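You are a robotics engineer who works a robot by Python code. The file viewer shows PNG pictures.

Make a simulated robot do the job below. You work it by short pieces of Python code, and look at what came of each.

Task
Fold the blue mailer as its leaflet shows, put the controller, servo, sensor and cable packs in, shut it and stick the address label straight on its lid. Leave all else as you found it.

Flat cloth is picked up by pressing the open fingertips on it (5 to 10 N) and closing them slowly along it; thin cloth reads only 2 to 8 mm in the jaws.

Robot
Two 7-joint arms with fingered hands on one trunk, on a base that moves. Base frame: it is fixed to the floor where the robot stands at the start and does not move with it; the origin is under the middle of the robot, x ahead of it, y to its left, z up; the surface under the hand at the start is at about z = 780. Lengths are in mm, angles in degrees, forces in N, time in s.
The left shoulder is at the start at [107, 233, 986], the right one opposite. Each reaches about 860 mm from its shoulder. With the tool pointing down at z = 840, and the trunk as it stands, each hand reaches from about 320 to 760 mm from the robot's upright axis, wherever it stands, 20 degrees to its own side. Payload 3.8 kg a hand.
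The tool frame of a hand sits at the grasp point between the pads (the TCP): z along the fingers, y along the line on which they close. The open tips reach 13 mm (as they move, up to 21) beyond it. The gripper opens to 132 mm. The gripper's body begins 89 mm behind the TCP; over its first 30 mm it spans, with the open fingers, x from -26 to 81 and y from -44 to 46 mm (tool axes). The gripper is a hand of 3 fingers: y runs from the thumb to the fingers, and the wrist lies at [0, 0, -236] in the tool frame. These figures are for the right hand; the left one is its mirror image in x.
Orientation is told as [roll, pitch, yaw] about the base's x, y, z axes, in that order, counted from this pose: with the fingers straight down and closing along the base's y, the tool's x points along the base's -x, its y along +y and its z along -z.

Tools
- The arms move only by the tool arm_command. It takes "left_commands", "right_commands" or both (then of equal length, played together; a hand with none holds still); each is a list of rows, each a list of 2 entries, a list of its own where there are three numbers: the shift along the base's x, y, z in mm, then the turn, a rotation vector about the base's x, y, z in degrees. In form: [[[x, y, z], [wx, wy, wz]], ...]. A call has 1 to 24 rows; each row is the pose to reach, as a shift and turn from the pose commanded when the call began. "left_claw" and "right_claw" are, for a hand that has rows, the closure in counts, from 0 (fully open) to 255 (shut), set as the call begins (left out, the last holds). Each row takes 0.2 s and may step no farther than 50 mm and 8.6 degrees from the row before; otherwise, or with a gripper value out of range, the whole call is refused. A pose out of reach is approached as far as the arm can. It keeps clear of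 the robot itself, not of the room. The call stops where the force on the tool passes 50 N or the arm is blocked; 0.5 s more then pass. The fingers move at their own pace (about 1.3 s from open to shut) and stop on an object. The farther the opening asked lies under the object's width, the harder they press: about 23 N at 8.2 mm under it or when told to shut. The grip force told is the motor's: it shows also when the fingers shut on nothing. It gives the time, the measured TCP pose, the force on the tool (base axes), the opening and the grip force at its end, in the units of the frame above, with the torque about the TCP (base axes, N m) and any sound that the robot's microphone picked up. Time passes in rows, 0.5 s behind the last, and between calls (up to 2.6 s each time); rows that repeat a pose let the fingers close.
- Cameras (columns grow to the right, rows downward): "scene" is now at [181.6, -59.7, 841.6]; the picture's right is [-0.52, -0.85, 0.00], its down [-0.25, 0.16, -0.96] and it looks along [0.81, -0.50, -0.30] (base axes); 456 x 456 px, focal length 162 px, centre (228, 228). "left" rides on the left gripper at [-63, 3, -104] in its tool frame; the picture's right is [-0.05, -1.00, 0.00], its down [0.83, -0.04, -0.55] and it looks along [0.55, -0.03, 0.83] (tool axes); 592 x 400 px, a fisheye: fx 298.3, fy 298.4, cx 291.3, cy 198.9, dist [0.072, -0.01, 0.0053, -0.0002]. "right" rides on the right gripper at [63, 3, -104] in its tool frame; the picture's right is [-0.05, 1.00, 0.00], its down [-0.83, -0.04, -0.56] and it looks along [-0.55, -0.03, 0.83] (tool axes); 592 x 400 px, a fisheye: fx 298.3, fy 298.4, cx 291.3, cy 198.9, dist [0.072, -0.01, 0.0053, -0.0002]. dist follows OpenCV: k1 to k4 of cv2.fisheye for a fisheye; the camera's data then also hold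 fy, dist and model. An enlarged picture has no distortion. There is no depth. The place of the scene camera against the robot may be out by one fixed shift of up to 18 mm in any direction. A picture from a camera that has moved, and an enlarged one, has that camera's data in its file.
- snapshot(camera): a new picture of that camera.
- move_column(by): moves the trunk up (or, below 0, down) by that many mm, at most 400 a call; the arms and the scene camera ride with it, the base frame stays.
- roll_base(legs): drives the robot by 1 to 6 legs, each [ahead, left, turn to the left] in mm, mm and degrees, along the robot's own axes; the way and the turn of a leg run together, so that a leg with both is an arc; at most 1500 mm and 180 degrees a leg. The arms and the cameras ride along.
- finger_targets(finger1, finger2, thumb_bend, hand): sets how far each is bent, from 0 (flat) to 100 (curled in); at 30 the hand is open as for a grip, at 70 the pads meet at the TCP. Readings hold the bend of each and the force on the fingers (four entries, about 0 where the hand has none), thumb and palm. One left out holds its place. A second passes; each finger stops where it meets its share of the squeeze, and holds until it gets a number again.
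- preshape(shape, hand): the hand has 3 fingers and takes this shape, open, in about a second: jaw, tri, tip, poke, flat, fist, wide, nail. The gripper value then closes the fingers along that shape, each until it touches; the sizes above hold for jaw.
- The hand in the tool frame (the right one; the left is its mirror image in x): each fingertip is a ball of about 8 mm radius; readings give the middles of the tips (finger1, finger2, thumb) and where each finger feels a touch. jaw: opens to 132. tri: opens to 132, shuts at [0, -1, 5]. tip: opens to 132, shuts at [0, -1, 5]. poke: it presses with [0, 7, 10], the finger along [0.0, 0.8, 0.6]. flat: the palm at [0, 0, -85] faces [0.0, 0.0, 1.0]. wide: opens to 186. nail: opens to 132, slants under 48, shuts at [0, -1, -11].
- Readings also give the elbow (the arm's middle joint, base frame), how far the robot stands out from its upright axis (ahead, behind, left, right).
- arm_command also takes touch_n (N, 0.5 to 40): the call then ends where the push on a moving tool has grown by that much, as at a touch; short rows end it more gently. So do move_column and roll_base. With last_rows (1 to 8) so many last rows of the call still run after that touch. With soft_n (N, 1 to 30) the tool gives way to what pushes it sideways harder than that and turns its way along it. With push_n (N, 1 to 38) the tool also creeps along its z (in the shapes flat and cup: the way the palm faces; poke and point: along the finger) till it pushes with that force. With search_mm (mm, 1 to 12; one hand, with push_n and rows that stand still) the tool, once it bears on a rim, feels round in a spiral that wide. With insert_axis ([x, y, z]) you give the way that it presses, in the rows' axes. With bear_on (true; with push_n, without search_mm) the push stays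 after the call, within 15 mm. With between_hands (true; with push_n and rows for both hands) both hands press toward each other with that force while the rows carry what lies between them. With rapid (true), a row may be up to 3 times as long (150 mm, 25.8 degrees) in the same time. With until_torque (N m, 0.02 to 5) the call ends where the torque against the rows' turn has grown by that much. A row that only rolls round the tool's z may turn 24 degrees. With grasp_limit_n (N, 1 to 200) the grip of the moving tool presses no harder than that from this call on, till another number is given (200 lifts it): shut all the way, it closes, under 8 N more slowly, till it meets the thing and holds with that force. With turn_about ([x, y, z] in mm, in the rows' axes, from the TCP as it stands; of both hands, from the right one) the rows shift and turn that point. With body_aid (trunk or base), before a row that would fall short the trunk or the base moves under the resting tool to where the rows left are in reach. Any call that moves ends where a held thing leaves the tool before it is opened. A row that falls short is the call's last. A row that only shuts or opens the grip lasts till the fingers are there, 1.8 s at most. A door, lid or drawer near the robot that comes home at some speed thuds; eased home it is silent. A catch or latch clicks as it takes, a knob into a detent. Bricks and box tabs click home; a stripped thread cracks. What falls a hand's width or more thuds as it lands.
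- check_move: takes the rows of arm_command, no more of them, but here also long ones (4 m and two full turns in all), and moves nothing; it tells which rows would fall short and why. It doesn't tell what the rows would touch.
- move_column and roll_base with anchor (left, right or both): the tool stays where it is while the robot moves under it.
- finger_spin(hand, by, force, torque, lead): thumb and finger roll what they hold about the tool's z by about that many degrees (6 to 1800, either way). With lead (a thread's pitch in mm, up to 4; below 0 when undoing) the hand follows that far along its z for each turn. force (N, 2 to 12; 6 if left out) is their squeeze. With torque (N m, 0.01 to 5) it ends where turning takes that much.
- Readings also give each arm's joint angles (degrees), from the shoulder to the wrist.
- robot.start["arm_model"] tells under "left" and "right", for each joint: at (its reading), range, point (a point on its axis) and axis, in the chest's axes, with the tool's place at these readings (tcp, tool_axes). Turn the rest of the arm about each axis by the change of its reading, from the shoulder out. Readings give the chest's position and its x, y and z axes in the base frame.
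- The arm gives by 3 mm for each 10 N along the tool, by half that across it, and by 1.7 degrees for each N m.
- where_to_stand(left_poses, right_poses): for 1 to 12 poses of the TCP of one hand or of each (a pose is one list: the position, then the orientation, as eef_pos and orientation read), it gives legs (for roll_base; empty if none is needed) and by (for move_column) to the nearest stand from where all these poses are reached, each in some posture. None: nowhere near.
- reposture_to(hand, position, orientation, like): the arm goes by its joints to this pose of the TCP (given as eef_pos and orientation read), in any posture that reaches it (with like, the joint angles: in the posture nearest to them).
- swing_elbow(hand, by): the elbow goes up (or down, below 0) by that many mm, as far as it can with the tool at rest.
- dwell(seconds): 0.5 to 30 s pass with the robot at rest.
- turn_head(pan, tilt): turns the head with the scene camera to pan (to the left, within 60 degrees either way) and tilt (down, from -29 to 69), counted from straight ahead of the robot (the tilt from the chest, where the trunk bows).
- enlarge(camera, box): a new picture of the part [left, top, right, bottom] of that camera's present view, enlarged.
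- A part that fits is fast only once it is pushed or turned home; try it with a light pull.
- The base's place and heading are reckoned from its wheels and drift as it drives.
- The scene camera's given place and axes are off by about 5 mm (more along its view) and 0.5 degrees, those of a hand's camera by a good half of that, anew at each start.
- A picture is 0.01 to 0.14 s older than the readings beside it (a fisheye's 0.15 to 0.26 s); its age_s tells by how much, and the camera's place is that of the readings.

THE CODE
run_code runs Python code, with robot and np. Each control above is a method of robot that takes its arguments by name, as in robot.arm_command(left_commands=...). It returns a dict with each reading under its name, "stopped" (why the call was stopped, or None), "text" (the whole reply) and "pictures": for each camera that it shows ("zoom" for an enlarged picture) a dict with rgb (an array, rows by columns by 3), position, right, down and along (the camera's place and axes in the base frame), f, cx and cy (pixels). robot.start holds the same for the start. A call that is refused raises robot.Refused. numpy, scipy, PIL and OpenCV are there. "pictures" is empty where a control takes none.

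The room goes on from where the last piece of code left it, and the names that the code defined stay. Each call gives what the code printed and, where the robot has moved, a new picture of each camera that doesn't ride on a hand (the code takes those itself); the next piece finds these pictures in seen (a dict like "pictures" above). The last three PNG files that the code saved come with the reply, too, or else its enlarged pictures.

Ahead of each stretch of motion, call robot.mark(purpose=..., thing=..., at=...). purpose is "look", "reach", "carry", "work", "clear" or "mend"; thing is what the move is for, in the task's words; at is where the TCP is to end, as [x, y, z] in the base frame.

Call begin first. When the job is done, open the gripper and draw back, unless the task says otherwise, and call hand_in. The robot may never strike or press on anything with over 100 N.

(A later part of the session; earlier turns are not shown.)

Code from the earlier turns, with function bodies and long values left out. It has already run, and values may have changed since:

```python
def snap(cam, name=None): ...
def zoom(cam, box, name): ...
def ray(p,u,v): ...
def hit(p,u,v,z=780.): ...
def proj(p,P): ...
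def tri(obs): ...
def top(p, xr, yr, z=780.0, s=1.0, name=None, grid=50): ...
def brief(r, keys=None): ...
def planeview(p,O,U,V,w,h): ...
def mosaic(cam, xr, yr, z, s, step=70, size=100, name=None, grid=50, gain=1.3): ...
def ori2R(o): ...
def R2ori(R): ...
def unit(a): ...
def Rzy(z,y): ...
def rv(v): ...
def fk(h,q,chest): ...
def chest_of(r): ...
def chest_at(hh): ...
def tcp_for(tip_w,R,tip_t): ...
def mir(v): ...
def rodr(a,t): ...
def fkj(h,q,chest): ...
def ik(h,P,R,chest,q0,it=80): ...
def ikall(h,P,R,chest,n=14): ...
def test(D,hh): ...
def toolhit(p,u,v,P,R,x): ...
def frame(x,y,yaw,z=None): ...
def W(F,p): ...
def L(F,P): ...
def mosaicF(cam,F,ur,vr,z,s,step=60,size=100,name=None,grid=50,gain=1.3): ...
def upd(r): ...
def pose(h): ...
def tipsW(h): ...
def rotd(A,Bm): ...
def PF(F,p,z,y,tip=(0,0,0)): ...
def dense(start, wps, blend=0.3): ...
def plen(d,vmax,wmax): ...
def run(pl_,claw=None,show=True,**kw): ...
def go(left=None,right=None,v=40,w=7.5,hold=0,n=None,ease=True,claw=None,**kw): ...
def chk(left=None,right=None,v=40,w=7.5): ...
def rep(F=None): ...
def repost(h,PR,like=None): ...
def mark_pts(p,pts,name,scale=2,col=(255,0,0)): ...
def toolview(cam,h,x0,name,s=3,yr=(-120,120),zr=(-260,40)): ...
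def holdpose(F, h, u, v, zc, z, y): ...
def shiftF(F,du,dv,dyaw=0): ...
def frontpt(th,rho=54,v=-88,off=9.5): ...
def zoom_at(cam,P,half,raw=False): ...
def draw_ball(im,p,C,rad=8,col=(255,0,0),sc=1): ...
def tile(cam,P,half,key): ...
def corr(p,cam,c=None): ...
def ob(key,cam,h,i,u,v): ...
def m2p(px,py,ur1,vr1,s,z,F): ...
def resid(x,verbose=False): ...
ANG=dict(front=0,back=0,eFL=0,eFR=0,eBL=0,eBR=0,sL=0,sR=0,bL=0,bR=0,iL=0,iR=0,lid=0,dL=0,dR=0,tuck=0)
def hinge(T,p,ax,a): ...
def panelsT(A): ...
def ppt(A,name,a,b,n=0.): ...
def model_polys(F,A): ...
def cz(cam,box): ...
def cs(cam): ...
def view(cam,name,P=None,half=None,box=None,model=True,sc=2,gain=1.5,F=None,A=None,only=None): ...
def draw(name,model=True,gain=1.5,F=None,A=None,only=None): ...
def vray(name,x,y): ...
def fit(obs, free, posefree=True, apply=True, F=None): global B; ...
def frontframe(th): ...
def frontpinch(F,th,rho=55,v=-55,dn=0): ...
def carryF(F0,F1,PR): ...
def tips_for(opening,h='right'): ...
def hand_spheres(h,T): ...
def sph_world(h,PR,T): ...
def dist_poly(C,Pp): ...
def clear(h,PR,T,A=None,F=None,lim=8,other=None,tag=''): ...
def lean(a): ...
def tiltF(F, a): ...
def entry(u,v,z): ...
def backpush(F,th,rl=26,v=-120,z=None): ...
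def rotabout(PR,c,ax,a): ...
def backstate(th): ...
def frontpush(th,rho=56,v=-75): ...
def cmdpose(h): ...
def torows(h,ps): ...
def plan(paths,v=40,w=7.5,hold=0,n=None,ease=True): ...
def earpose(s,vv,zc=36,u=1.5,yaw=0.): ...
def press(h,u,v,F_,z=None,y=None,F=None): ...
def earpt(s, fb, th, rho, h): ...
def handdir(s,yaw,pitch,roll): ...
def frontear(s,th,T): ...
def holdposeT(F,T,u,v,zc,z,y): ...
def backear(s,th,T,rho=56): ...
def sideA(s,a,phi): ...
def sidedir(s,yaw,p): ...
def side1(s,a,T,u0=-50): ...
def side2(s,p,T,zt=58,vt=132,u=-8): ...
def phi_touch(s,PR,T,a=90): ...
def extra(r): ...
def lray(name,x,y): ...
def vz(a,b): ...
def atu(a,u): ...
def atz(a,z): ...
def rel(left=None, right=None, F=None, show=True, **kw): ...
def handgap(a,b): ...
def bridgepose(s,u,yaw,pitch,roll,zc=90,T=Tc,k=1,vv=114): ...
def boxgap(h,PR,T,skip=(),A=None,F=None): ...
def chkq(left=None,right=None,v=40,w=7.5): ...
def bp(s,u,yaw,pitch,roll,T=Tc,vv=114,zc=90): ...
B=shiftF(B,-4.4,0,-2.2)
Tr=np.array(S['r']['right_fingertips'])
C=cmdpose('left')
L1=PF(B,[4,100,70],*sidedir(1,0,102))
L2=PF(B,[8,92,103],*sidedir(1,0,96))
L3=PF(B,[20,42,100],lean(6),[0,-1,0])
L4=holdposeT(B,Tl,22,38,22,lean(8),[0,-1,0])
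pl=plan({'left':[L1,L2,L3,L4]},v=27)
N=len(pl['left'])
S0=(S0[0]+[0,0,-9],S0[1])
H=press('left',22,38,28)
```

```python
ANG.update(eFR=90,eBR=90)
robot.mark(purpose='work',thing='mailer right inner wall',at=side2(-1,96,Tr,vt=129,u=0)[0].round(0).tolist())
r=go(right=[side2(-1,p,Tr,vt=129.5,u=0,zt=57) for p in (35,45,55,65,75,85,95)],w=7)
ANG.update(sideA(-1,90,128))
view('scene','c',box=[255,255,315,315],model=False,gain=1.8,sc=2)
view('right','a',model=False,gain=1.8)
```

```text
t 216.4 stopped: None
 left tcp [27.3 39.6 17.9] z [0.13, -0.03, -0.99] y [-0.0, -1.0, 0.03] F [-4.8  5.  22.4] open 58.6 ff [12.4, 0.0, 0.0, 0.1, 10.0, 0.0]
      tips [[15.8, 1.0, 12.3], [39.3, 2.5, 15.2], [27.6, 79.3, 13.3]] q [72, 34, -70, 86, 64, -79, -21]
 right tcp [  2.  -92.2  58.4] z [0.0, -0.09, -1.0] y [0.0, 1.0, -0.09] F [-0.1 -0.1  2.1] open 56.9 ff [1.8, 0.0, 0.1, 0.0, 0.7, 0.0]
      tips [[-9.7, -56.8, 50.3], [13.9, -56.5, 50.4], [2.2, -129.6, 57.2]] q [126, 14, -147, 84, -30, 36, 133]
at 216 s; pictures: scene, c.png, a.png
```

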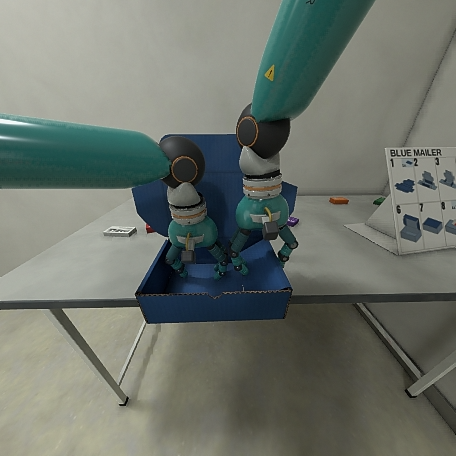

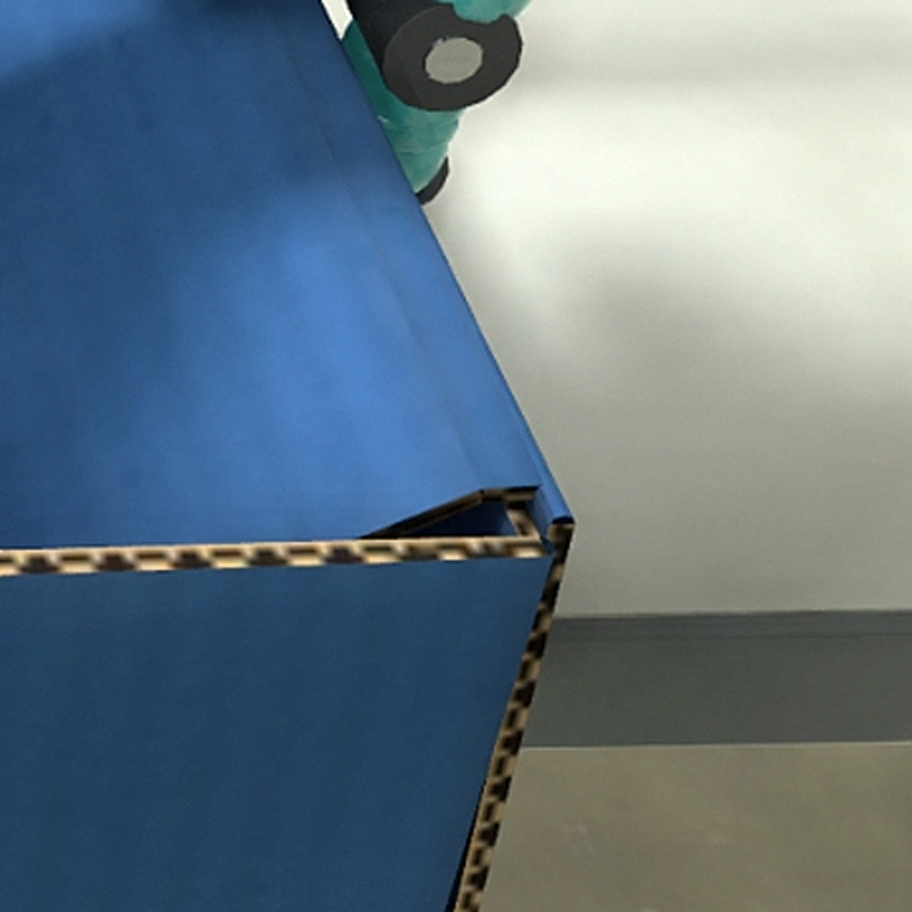

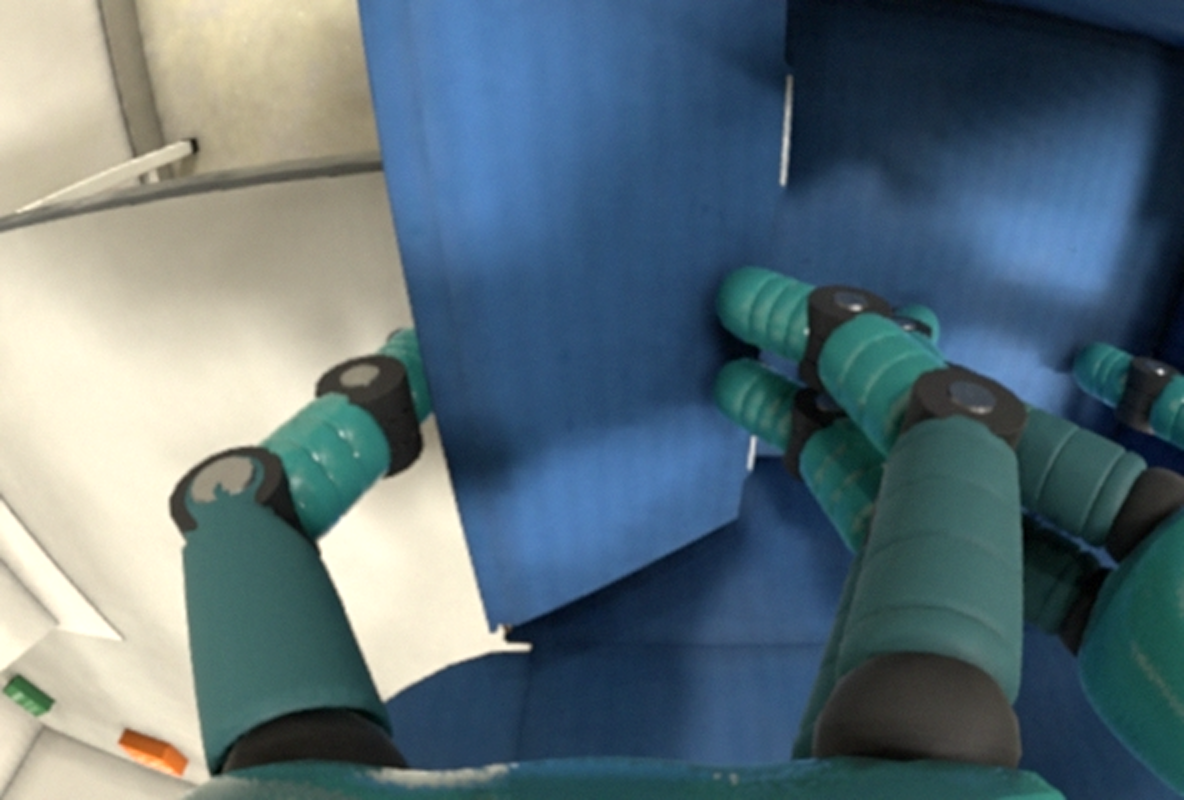

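```python
r=rel(right=[([0,2.0,-3],[0,0,0])],show=False)
r=upd(robot.finger_targets(finger1=70,finger2=70,hand='right')); rep(); extra(r); print(r['right_bend'])
view('scene','c',box=[255,255,315,315],model=False,gain=1.8,sc=2)
view('right','a',model=False,gain=1.8)
```

```text
t 218.9 stopped: None
 left tcp [27.4 39.5 17.8] z [0.13, -0.02, -0.99] y [0.0, -1.0, 0.02] F [-4.1  4.5 22.4] open 59.1 ff [10.4, 0.0, 0.1, 0.1, 12.4, 0.1]
      tips [[16.0, 0.9, 12.0], [39.5, 2.4, 14.9], [27.6, 79.2, 13.4]] q [72, 34, -70, 86, 64, -80, -21]
 right tcp [  2.8 -90.2  54.8] z [0.0, -0.09, -1.0] y [0.0, 1.0, -0.09] F [-1.  -1.   1.5] open 48.2 ff [0.1, 2.0, 0.0, 0.1, 2.6, 0.0]
      tips [[-8.7, -66.6, 46.3], [14.3, -65.7, 42.9], [2.9, -127.5, 53.7]] q [125, 15, -145, 84, -33, 36, 136]
[]
[60.0, 58.0, 52.0]
at 219 s; pictures: scene, c.png, a.png
```

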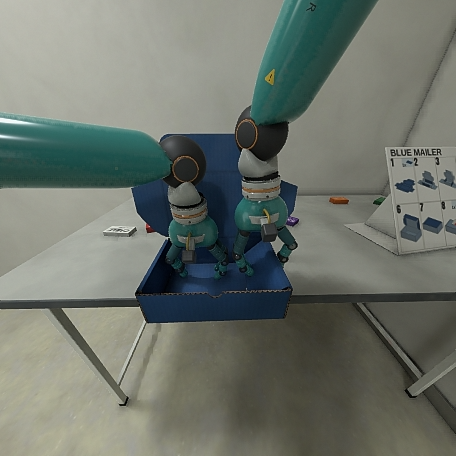

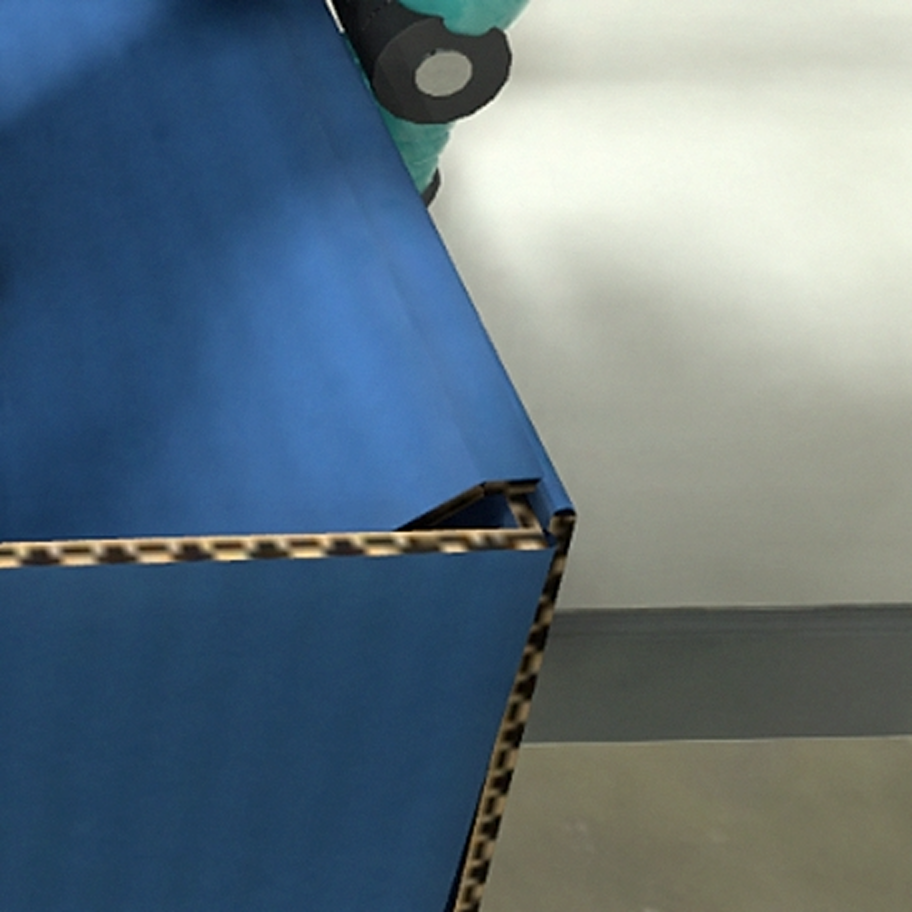

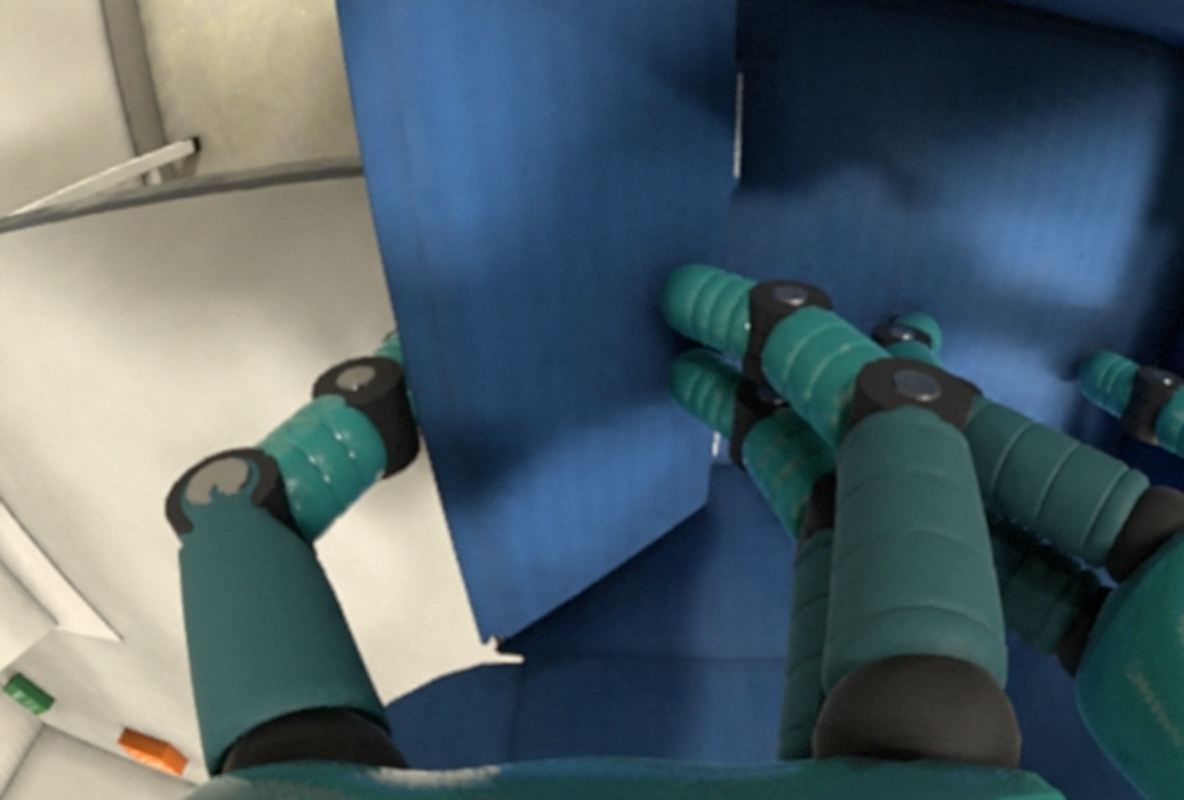

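```python
r=rel(right=[([0,-0.55*k,-0.35*k],[0,0,0]) for k in range(0,14)],grasp_limit_n=12,right_claw=244); print(r['right_bend'],r['right_finger_force'])
view('scene','c',box=[255,255,315,315],model=False,gain=1.8,sc=2)
view('right','a',model=False,gain=1.8)
```

```text
t 222.0 stopped: None
 left tcp [27.4 39.4 18.2] z [0.13, -0.03, -0.99] y [0.0, -1.0, 0.03] F [-2.3  4.5 25.1] open 58.6 ff [10.9, 0.1, 0.1, 0.0, 13.2, 0.0]
      tips [[16.0, 0.8, 12.5], [39.5, 2.3, 15.5], [27.6, 79.1, 13.7]] q [72, 34, -70, 86, 64, -80, -21]
 right tcp [  3.1 -97.9  51. ] z [0.0, -0.1, -1.0] y [0.0, 1.0, -0.1] F [-0.6 -4.1  5.2] open 20.5 ff [1.8, 3.7, 0.1, 0.1, 9.6, 0.0]
      tips [[-8.8, -94.9, 48.6], [15.7, -94.6, 45.6], [2.7, -126.9, 50.1]] q [121, 20, -140, 85, -46, 40, 143]
["right joints allow a turn about the tool's z of: [40.0, -330.0]"]
[73.0, 72.0, 57.0] 11.9
at 222 s; pictures: scene, c.png, a.png
```

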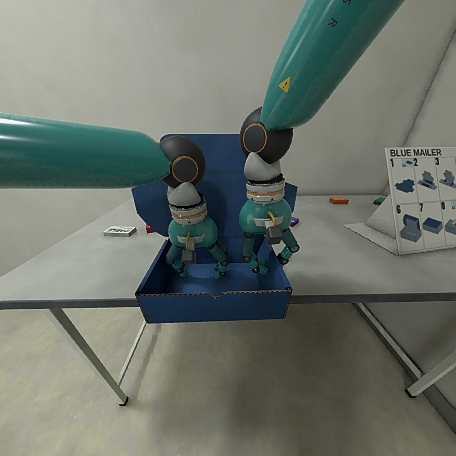

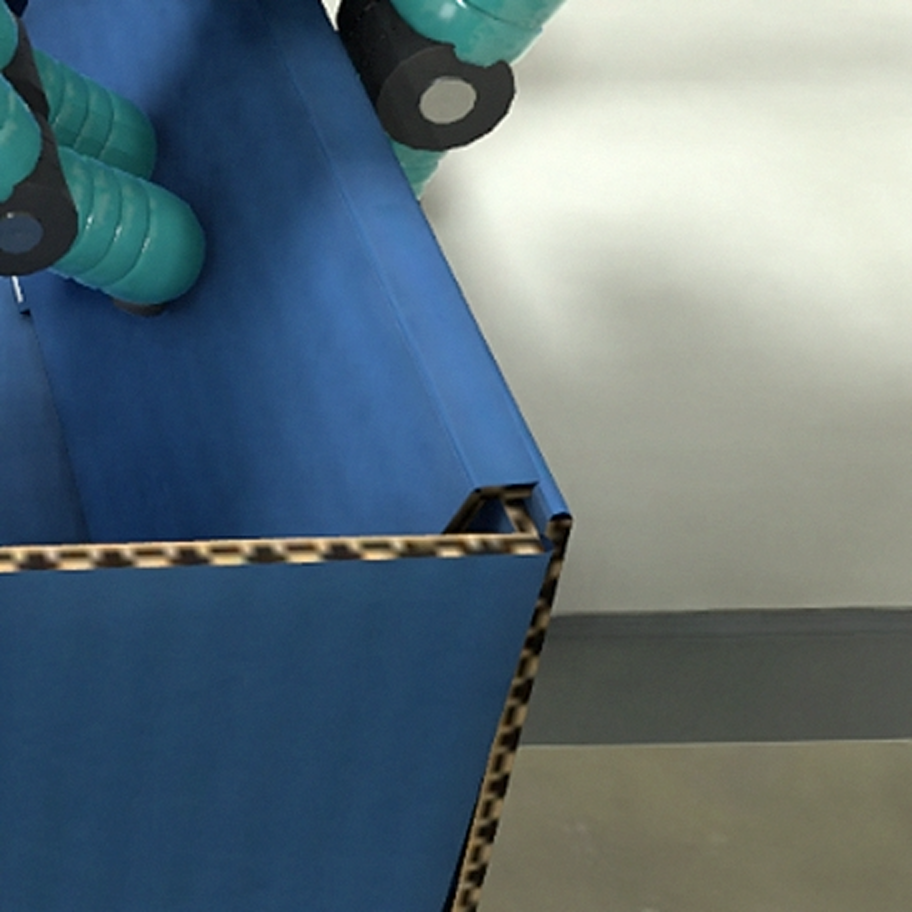

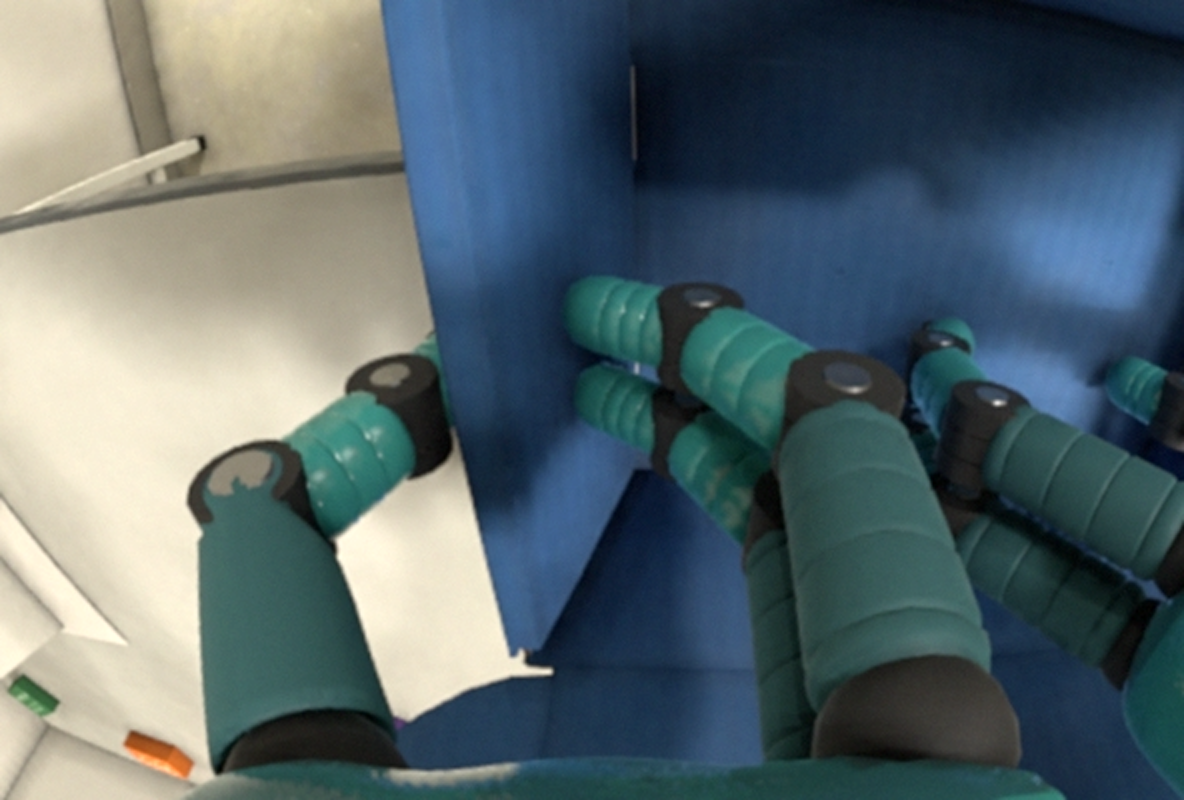

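```python
r=rel(right=[([0,-0.9*k,0],[0,0,0]) for k in range(1,9)],grasp_limit_n=16); print(r['right_bend'],r['right_finger_force'])
view('scene','c',box=[255,255,315,315],model=False,gain=1.8,sc=2)
view('right','a',model=False,gain=1.8)
```

```text
t 224.1 stopped: None
 left tcp [27.4 39.3 17.9] z [0.13, -0.03, -0.99] y [0.0, -1.0, 0.03] F [-3.   4.7 23.1] open 59.1 ff [12.0, 0.1, 0.0, 0.0, 10.8, 0.1]
      tips [[16.1, 0.7, 12.3], [39.6, 2.2, 15.2], [27.7, 79.0, 13.3]] q [72, 33, -70, 86, 64, -79, -21]
 right tcp [   3.3 -102.5   51.2] z [0.01, -0.09, -1.0] y [0.0, 1.0, -0.09] F [1.  3.9 4.7] open 18.8 ff [6.6, 8.8, 0.0, 0.0, 11.5, 0.0]
      tips [[-8.6, -99.5, 48.8], [15.5, -99.8, 45.1], [3.7, -130.1, 50.4]] q [120, 22, -137, 86, -50, 40, 145]
["right joints allow a turn about the tool's z of: [30.0, -330.0]"]
[73.0, 71.0, 57.0] 15.8
at 224 s; pictures: scene, c.png, a.png
```

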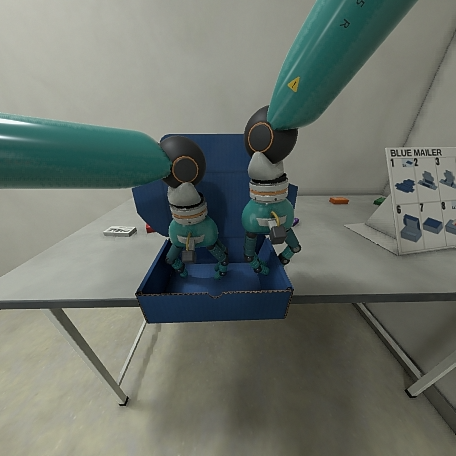

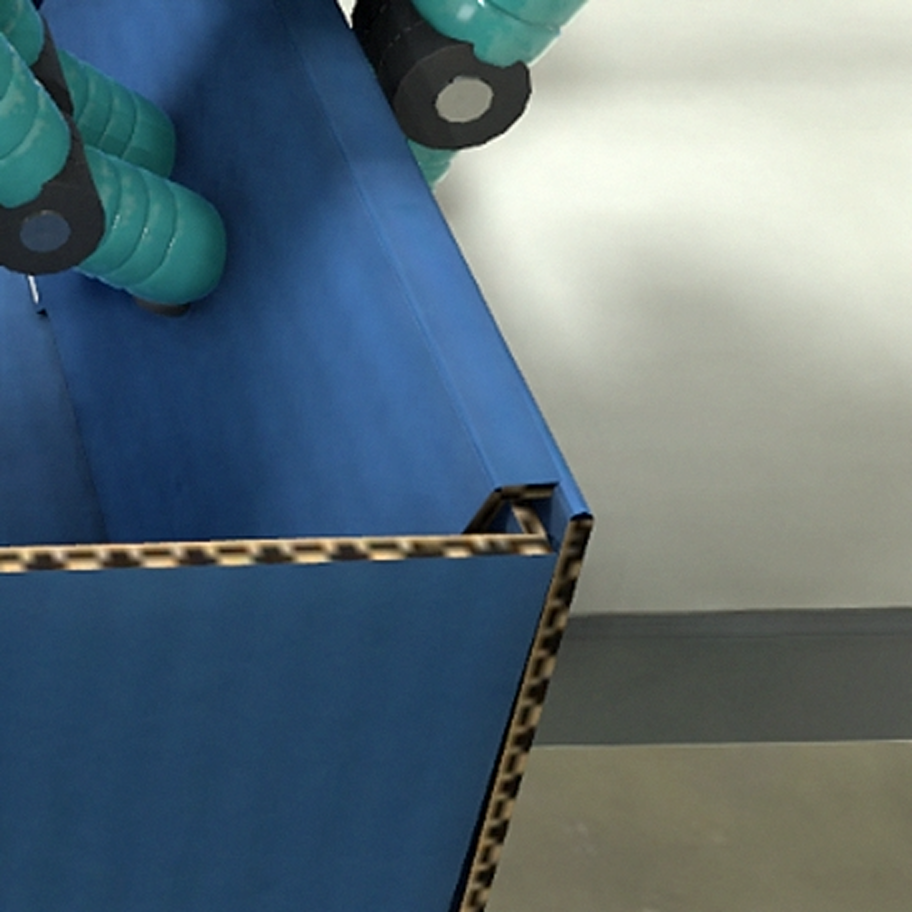

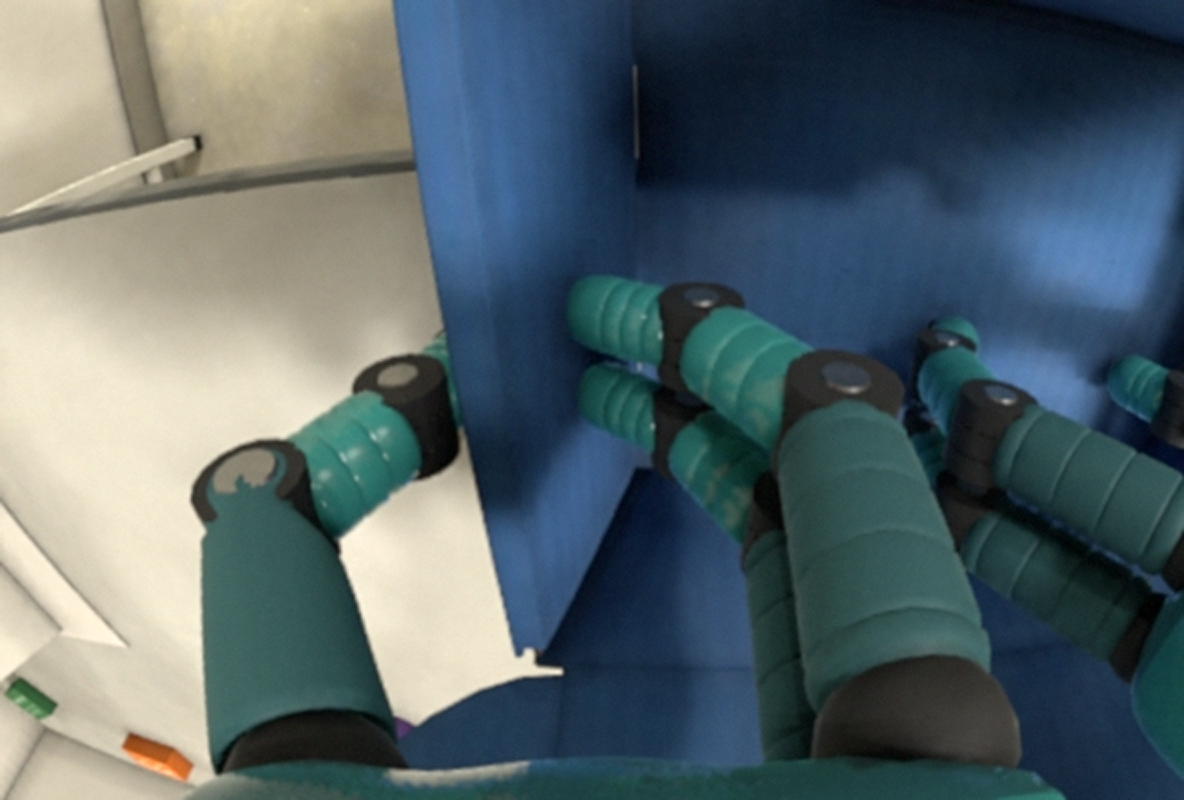

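```python
ANG.update(sR=88,bR=95,iR=70)
view('left','a',P=[40,-98,4],half=28,model=False,gain=2.2)
view('left','b',P=[-35,-98,4],half=28,model=False,gain=2.2)
view('scene','c',box=[279,280,299,300],model=False,gain=1.8,sc=2)
```

```text
at 224 s; pictures: a.png, b.png, c.png
```

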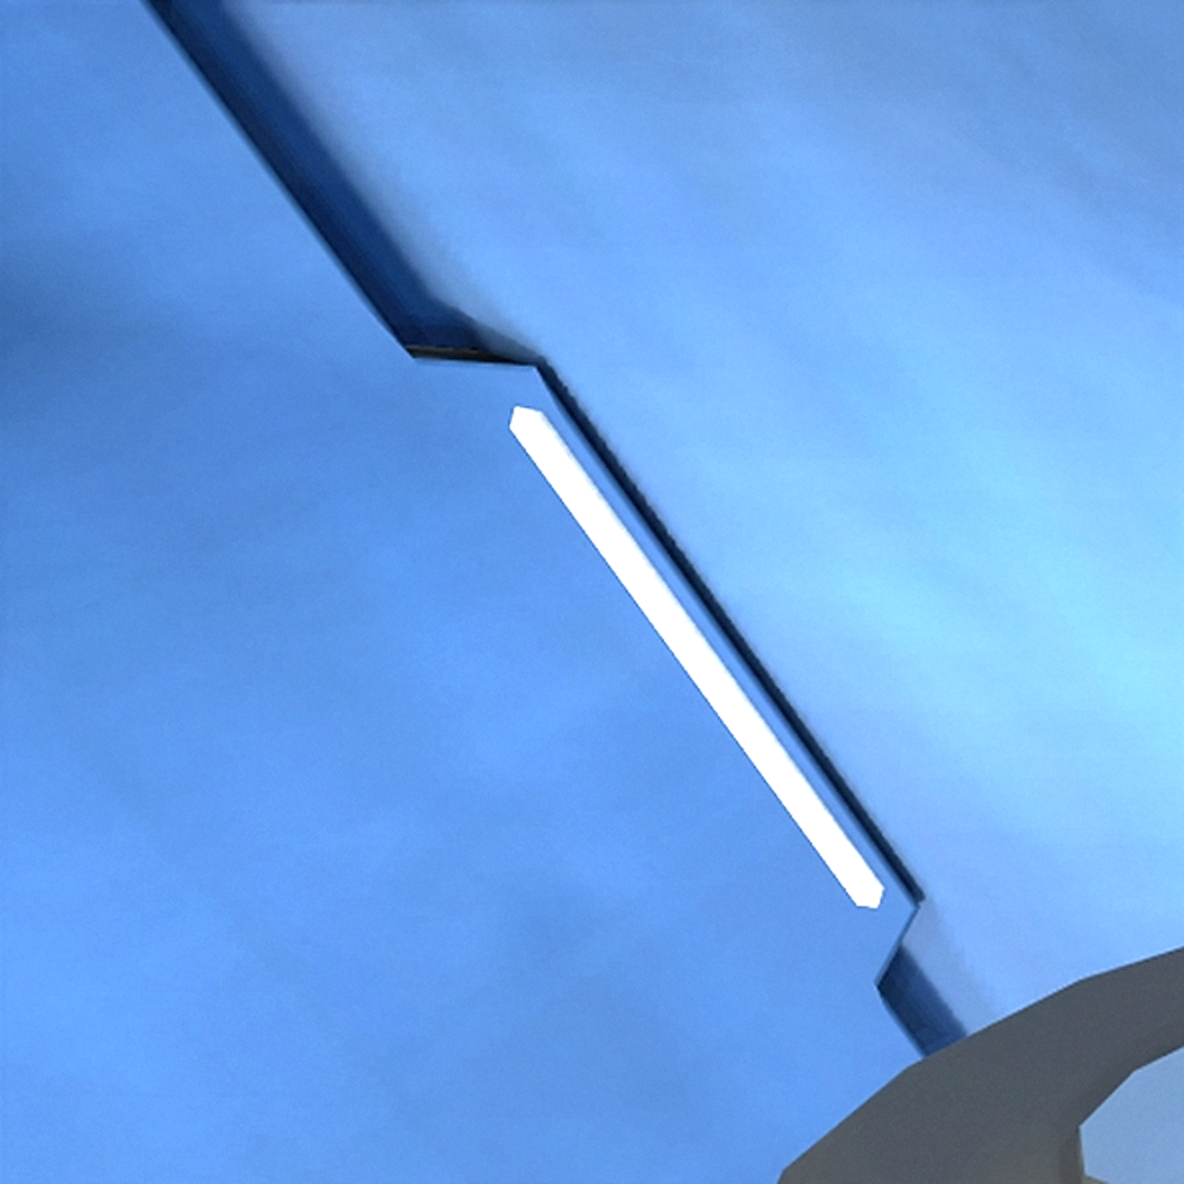

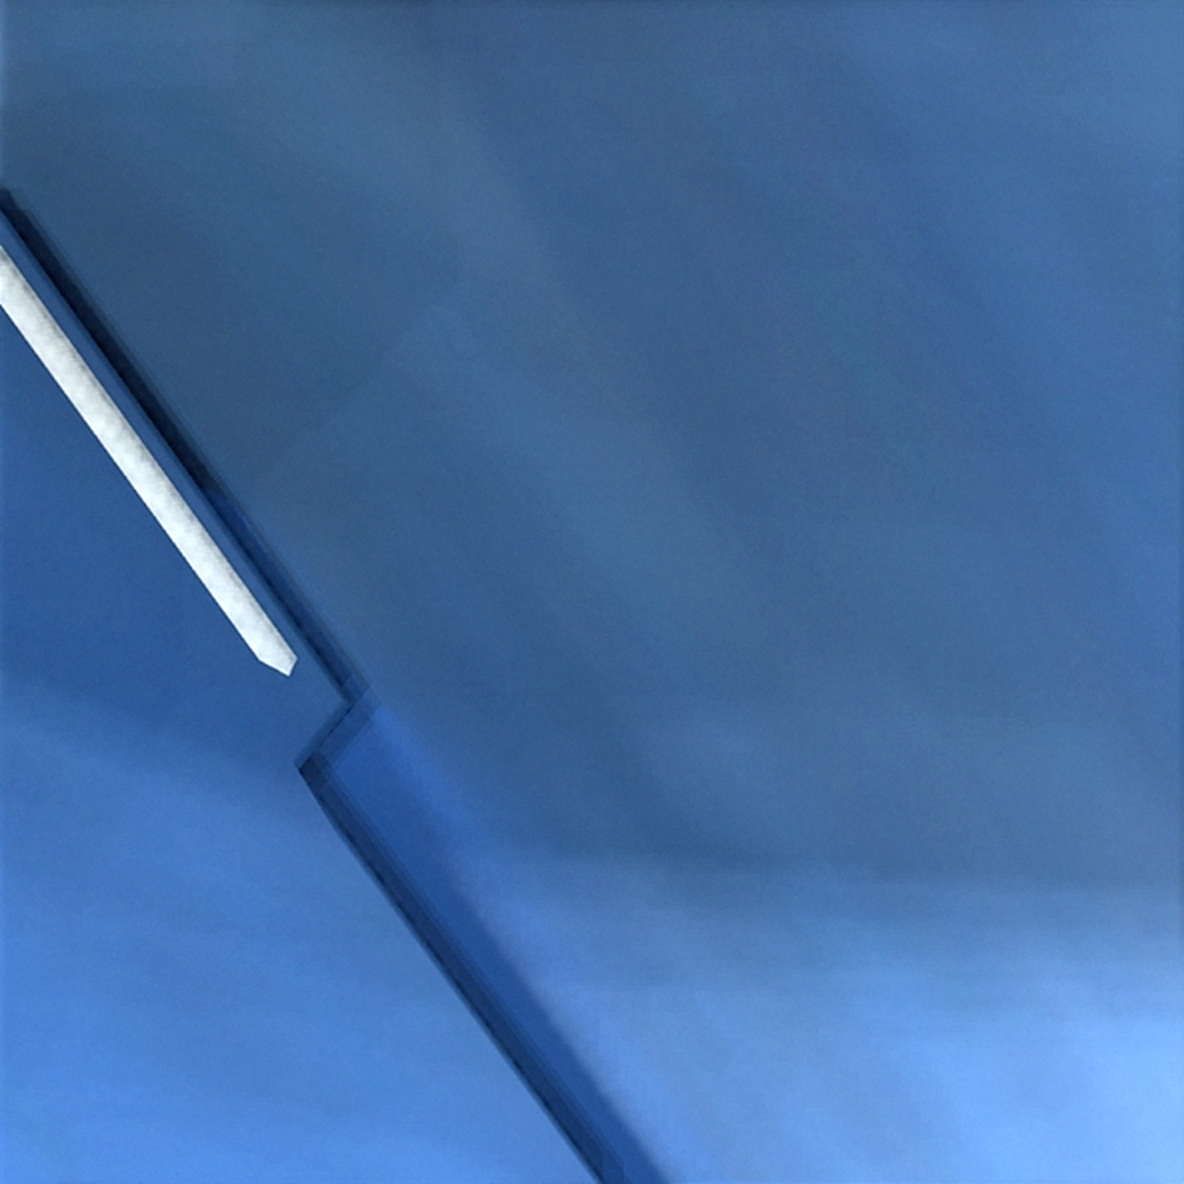

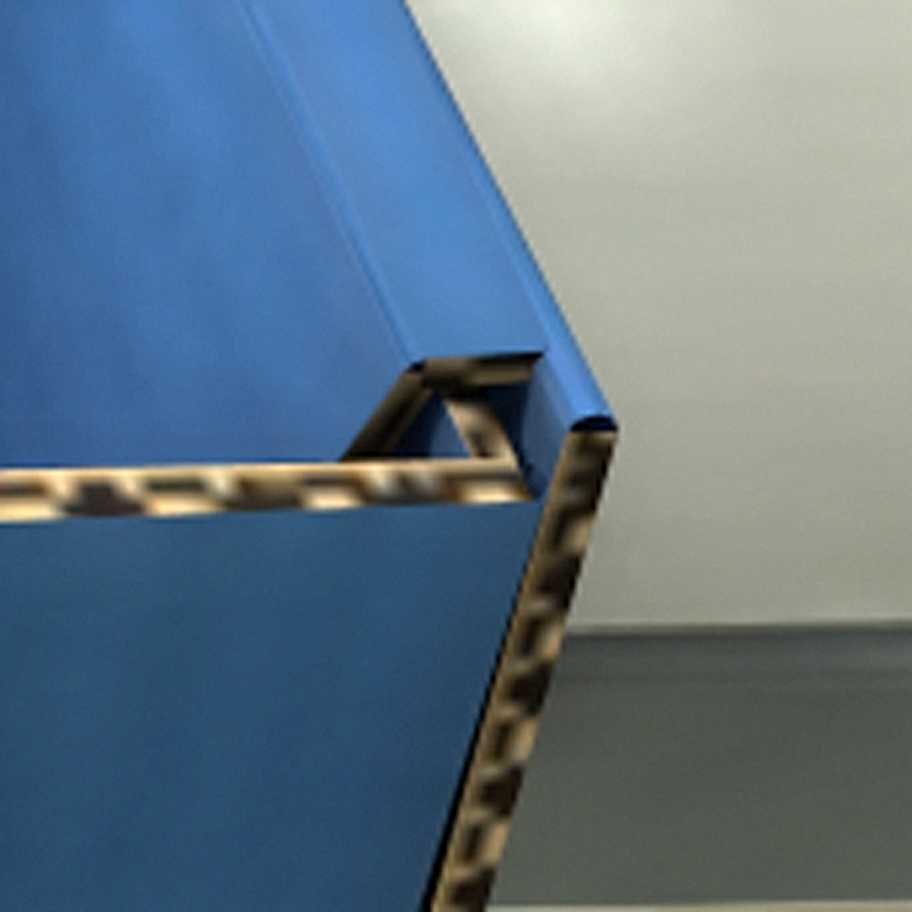

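```python
r=rel(right=[([0,0.5*k,0.9*k],[1.0*k,0,0]) for k in range(1,6)],turn_about=(B[1]@np.array([0,-20,0])).round(1).tolist()); print(r['right_bend'],r['right_finger_force'])
view('scene','c',box=[255,255,315,315],model=False,gain=1.8,sc=2)
view('left','a',P=[40,-102,4],half=28,model=False,gain=2.2)
```

```text
t 226.3 stopped: None
 left tcp [28.1 37.7 17.8] z [0.14, -0.02, -0.99] y [0.0, -1.0, 0.02] F [-5.3  3.2 21. ] open 60.4 ff [9.1, 0.0, 0.0, 0.0, 11.7, 0.0]
      tips [[16.5, -4.0, 13.4], [41.1, 2.6, 15.3], [29.2, 77.4, 13.5]] q [72, 33, -70, 86, 64, -80, -21]
 right tcp [   2.4 -100.2   55.2] z [0.01, -0.01, -1.0] y [0.0, 1.0, -0.01] F [ 1.  -0.8 -2. ] open 16.0 ff [4.7, 5.0, 0.0, 0.1, 12.8, 0.0]
      tips [[-9.8, -98.3, 51.2], [14.5, -97.3, 49.4], [2.8, -127.7, 52.0]] q [119, 26, -136, 88, -50, 37, 142]
["right joints allow a turn about the tool's z of: [40.0, -320.0]"]
[73.0, 72.0, 58.0] 16.3
at 226 s; pictures: scene, c.png, a.png
```

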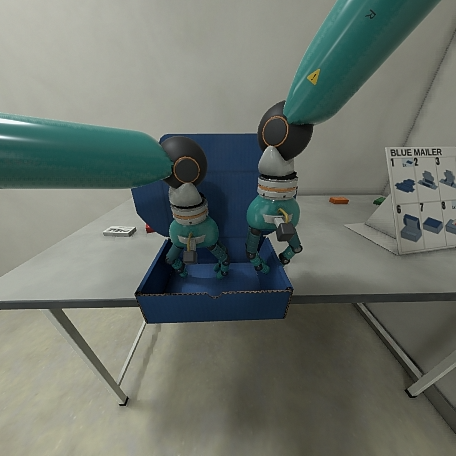

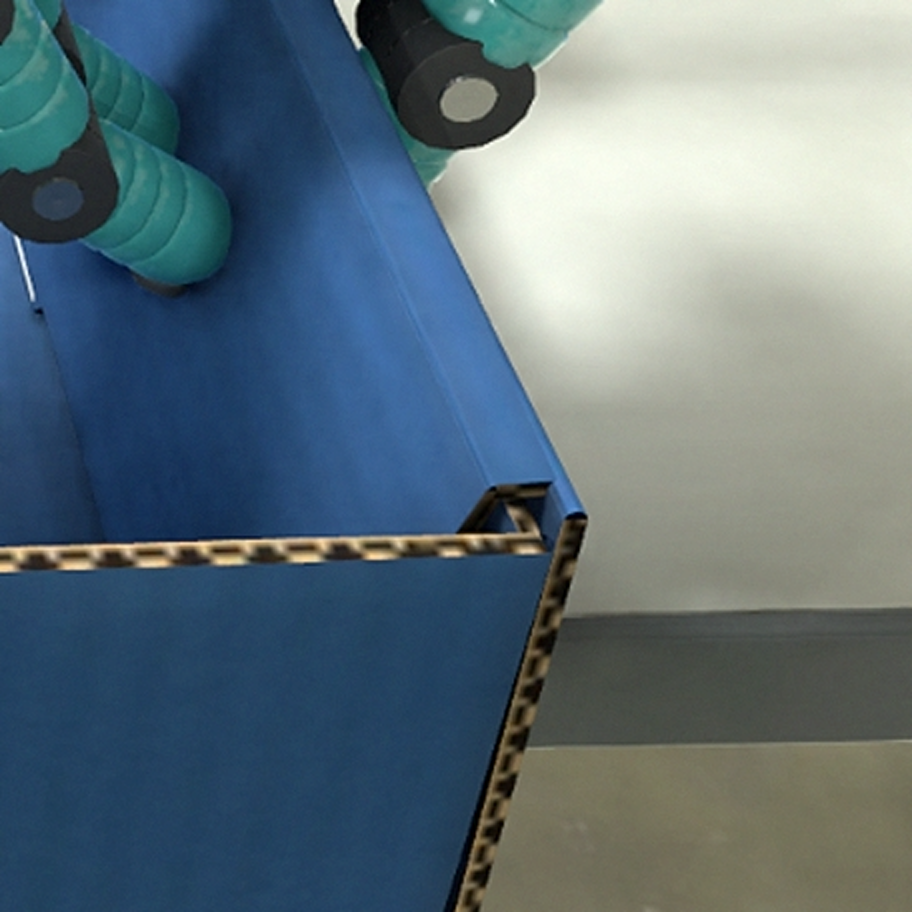

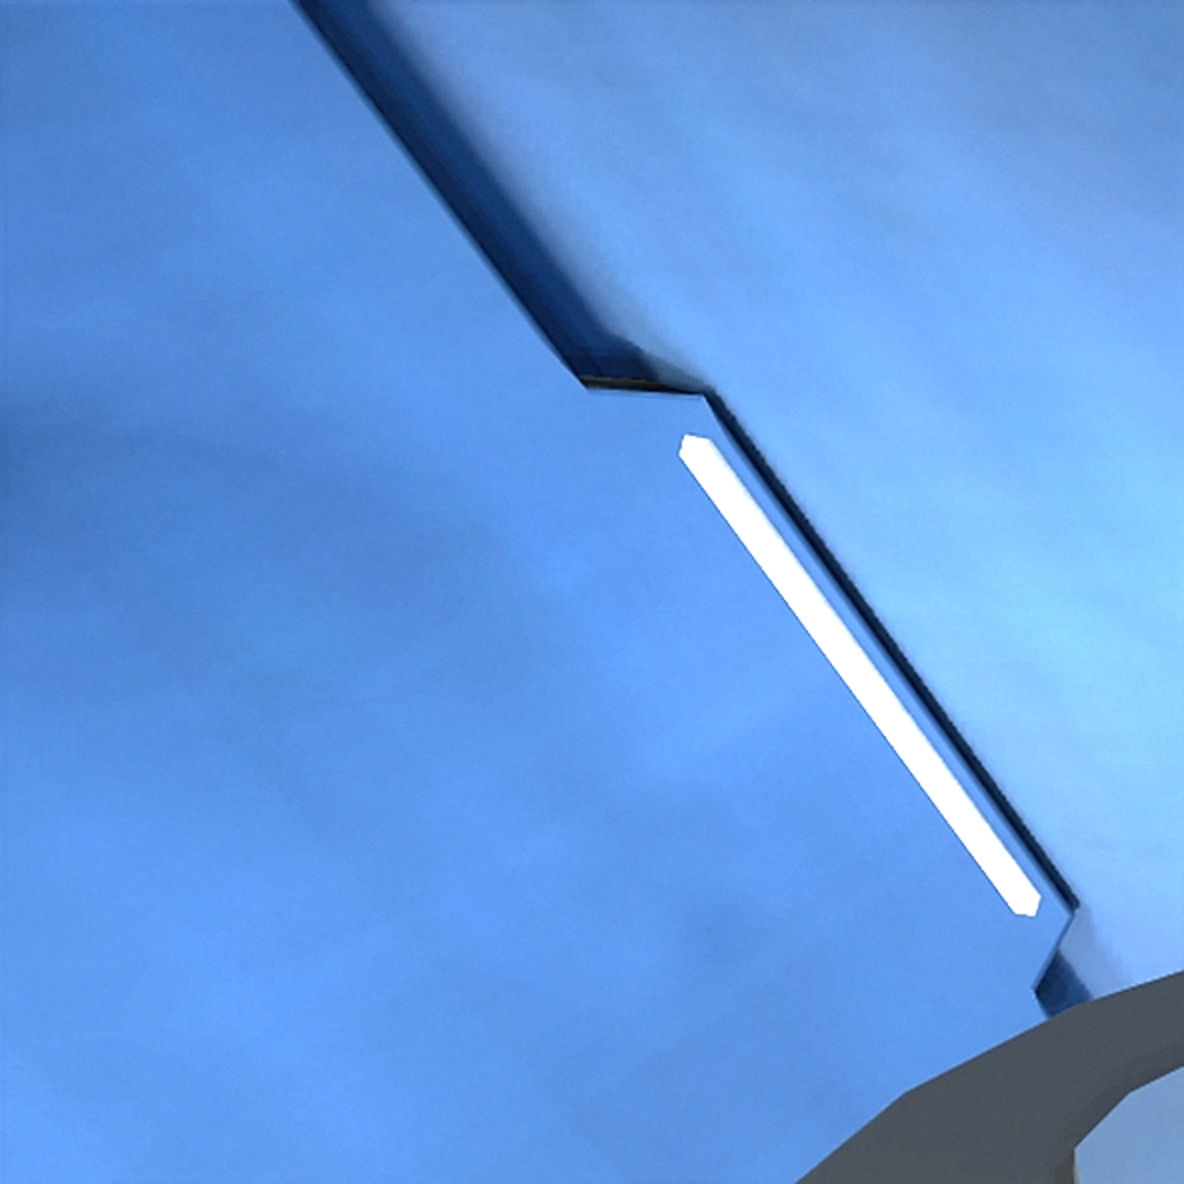

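```python
r=rel(right=[([0,min(k,3)*0.5,0.4*k],[1.2*k,0,0]) for k in range(1,8)],turn_about=(B[1]@np.array([0,-20,0])).round(1).tolist(),grasp_limit_n=200,right_claw=255); print(r['right_bend'],r['right_finger_force'])
view('scene','c',box=[255,255,315,315],model=False,gain=1.8,sc=2)
view('left','a',P=[40,-102,4],half=28,model=False,gain=2.2)
```

```text
t 228.1 stopped: None
 left tcp [28.3 37.2 18.3] z [0.13, -0.03, -0.99] y [0.0, -1.0, 0.03] F [-3.3  2.3 21.6] open 60.4 ff [10.7, 0.0, 0.0, 0.0, 11.5, 0.1]
      tips [[16.8, -4.5, 14.2], [41.4, 2.2, 16.0], [29.3, 76.9, 13.8]] q [72, 33, -70, 86, 64, -79, -21]
 right tcp [   2.4 -103.5   59.7] z [0.0, 0.14, -0.99] y [0.0, 0.99, 0.14] F [ 0.7 -4.  -6.9] open 13.5 ff [7.2, 6.6, 0.0, 0.0, 18.8, 0.0]
      tips [[-9.2, -102.4, 56.9], [13.8, -101.1, 54.0], [2.6, -128.7, 53.6]] q [116, 34, -133, 90, -49, 34, 137]
["right joints allow a turn about the tool's z of: [50.0, -320.0]"]
[73.0, 72.0, 59.0] 22.6
at 228 s; pictures: scene, c.png, a.png
```

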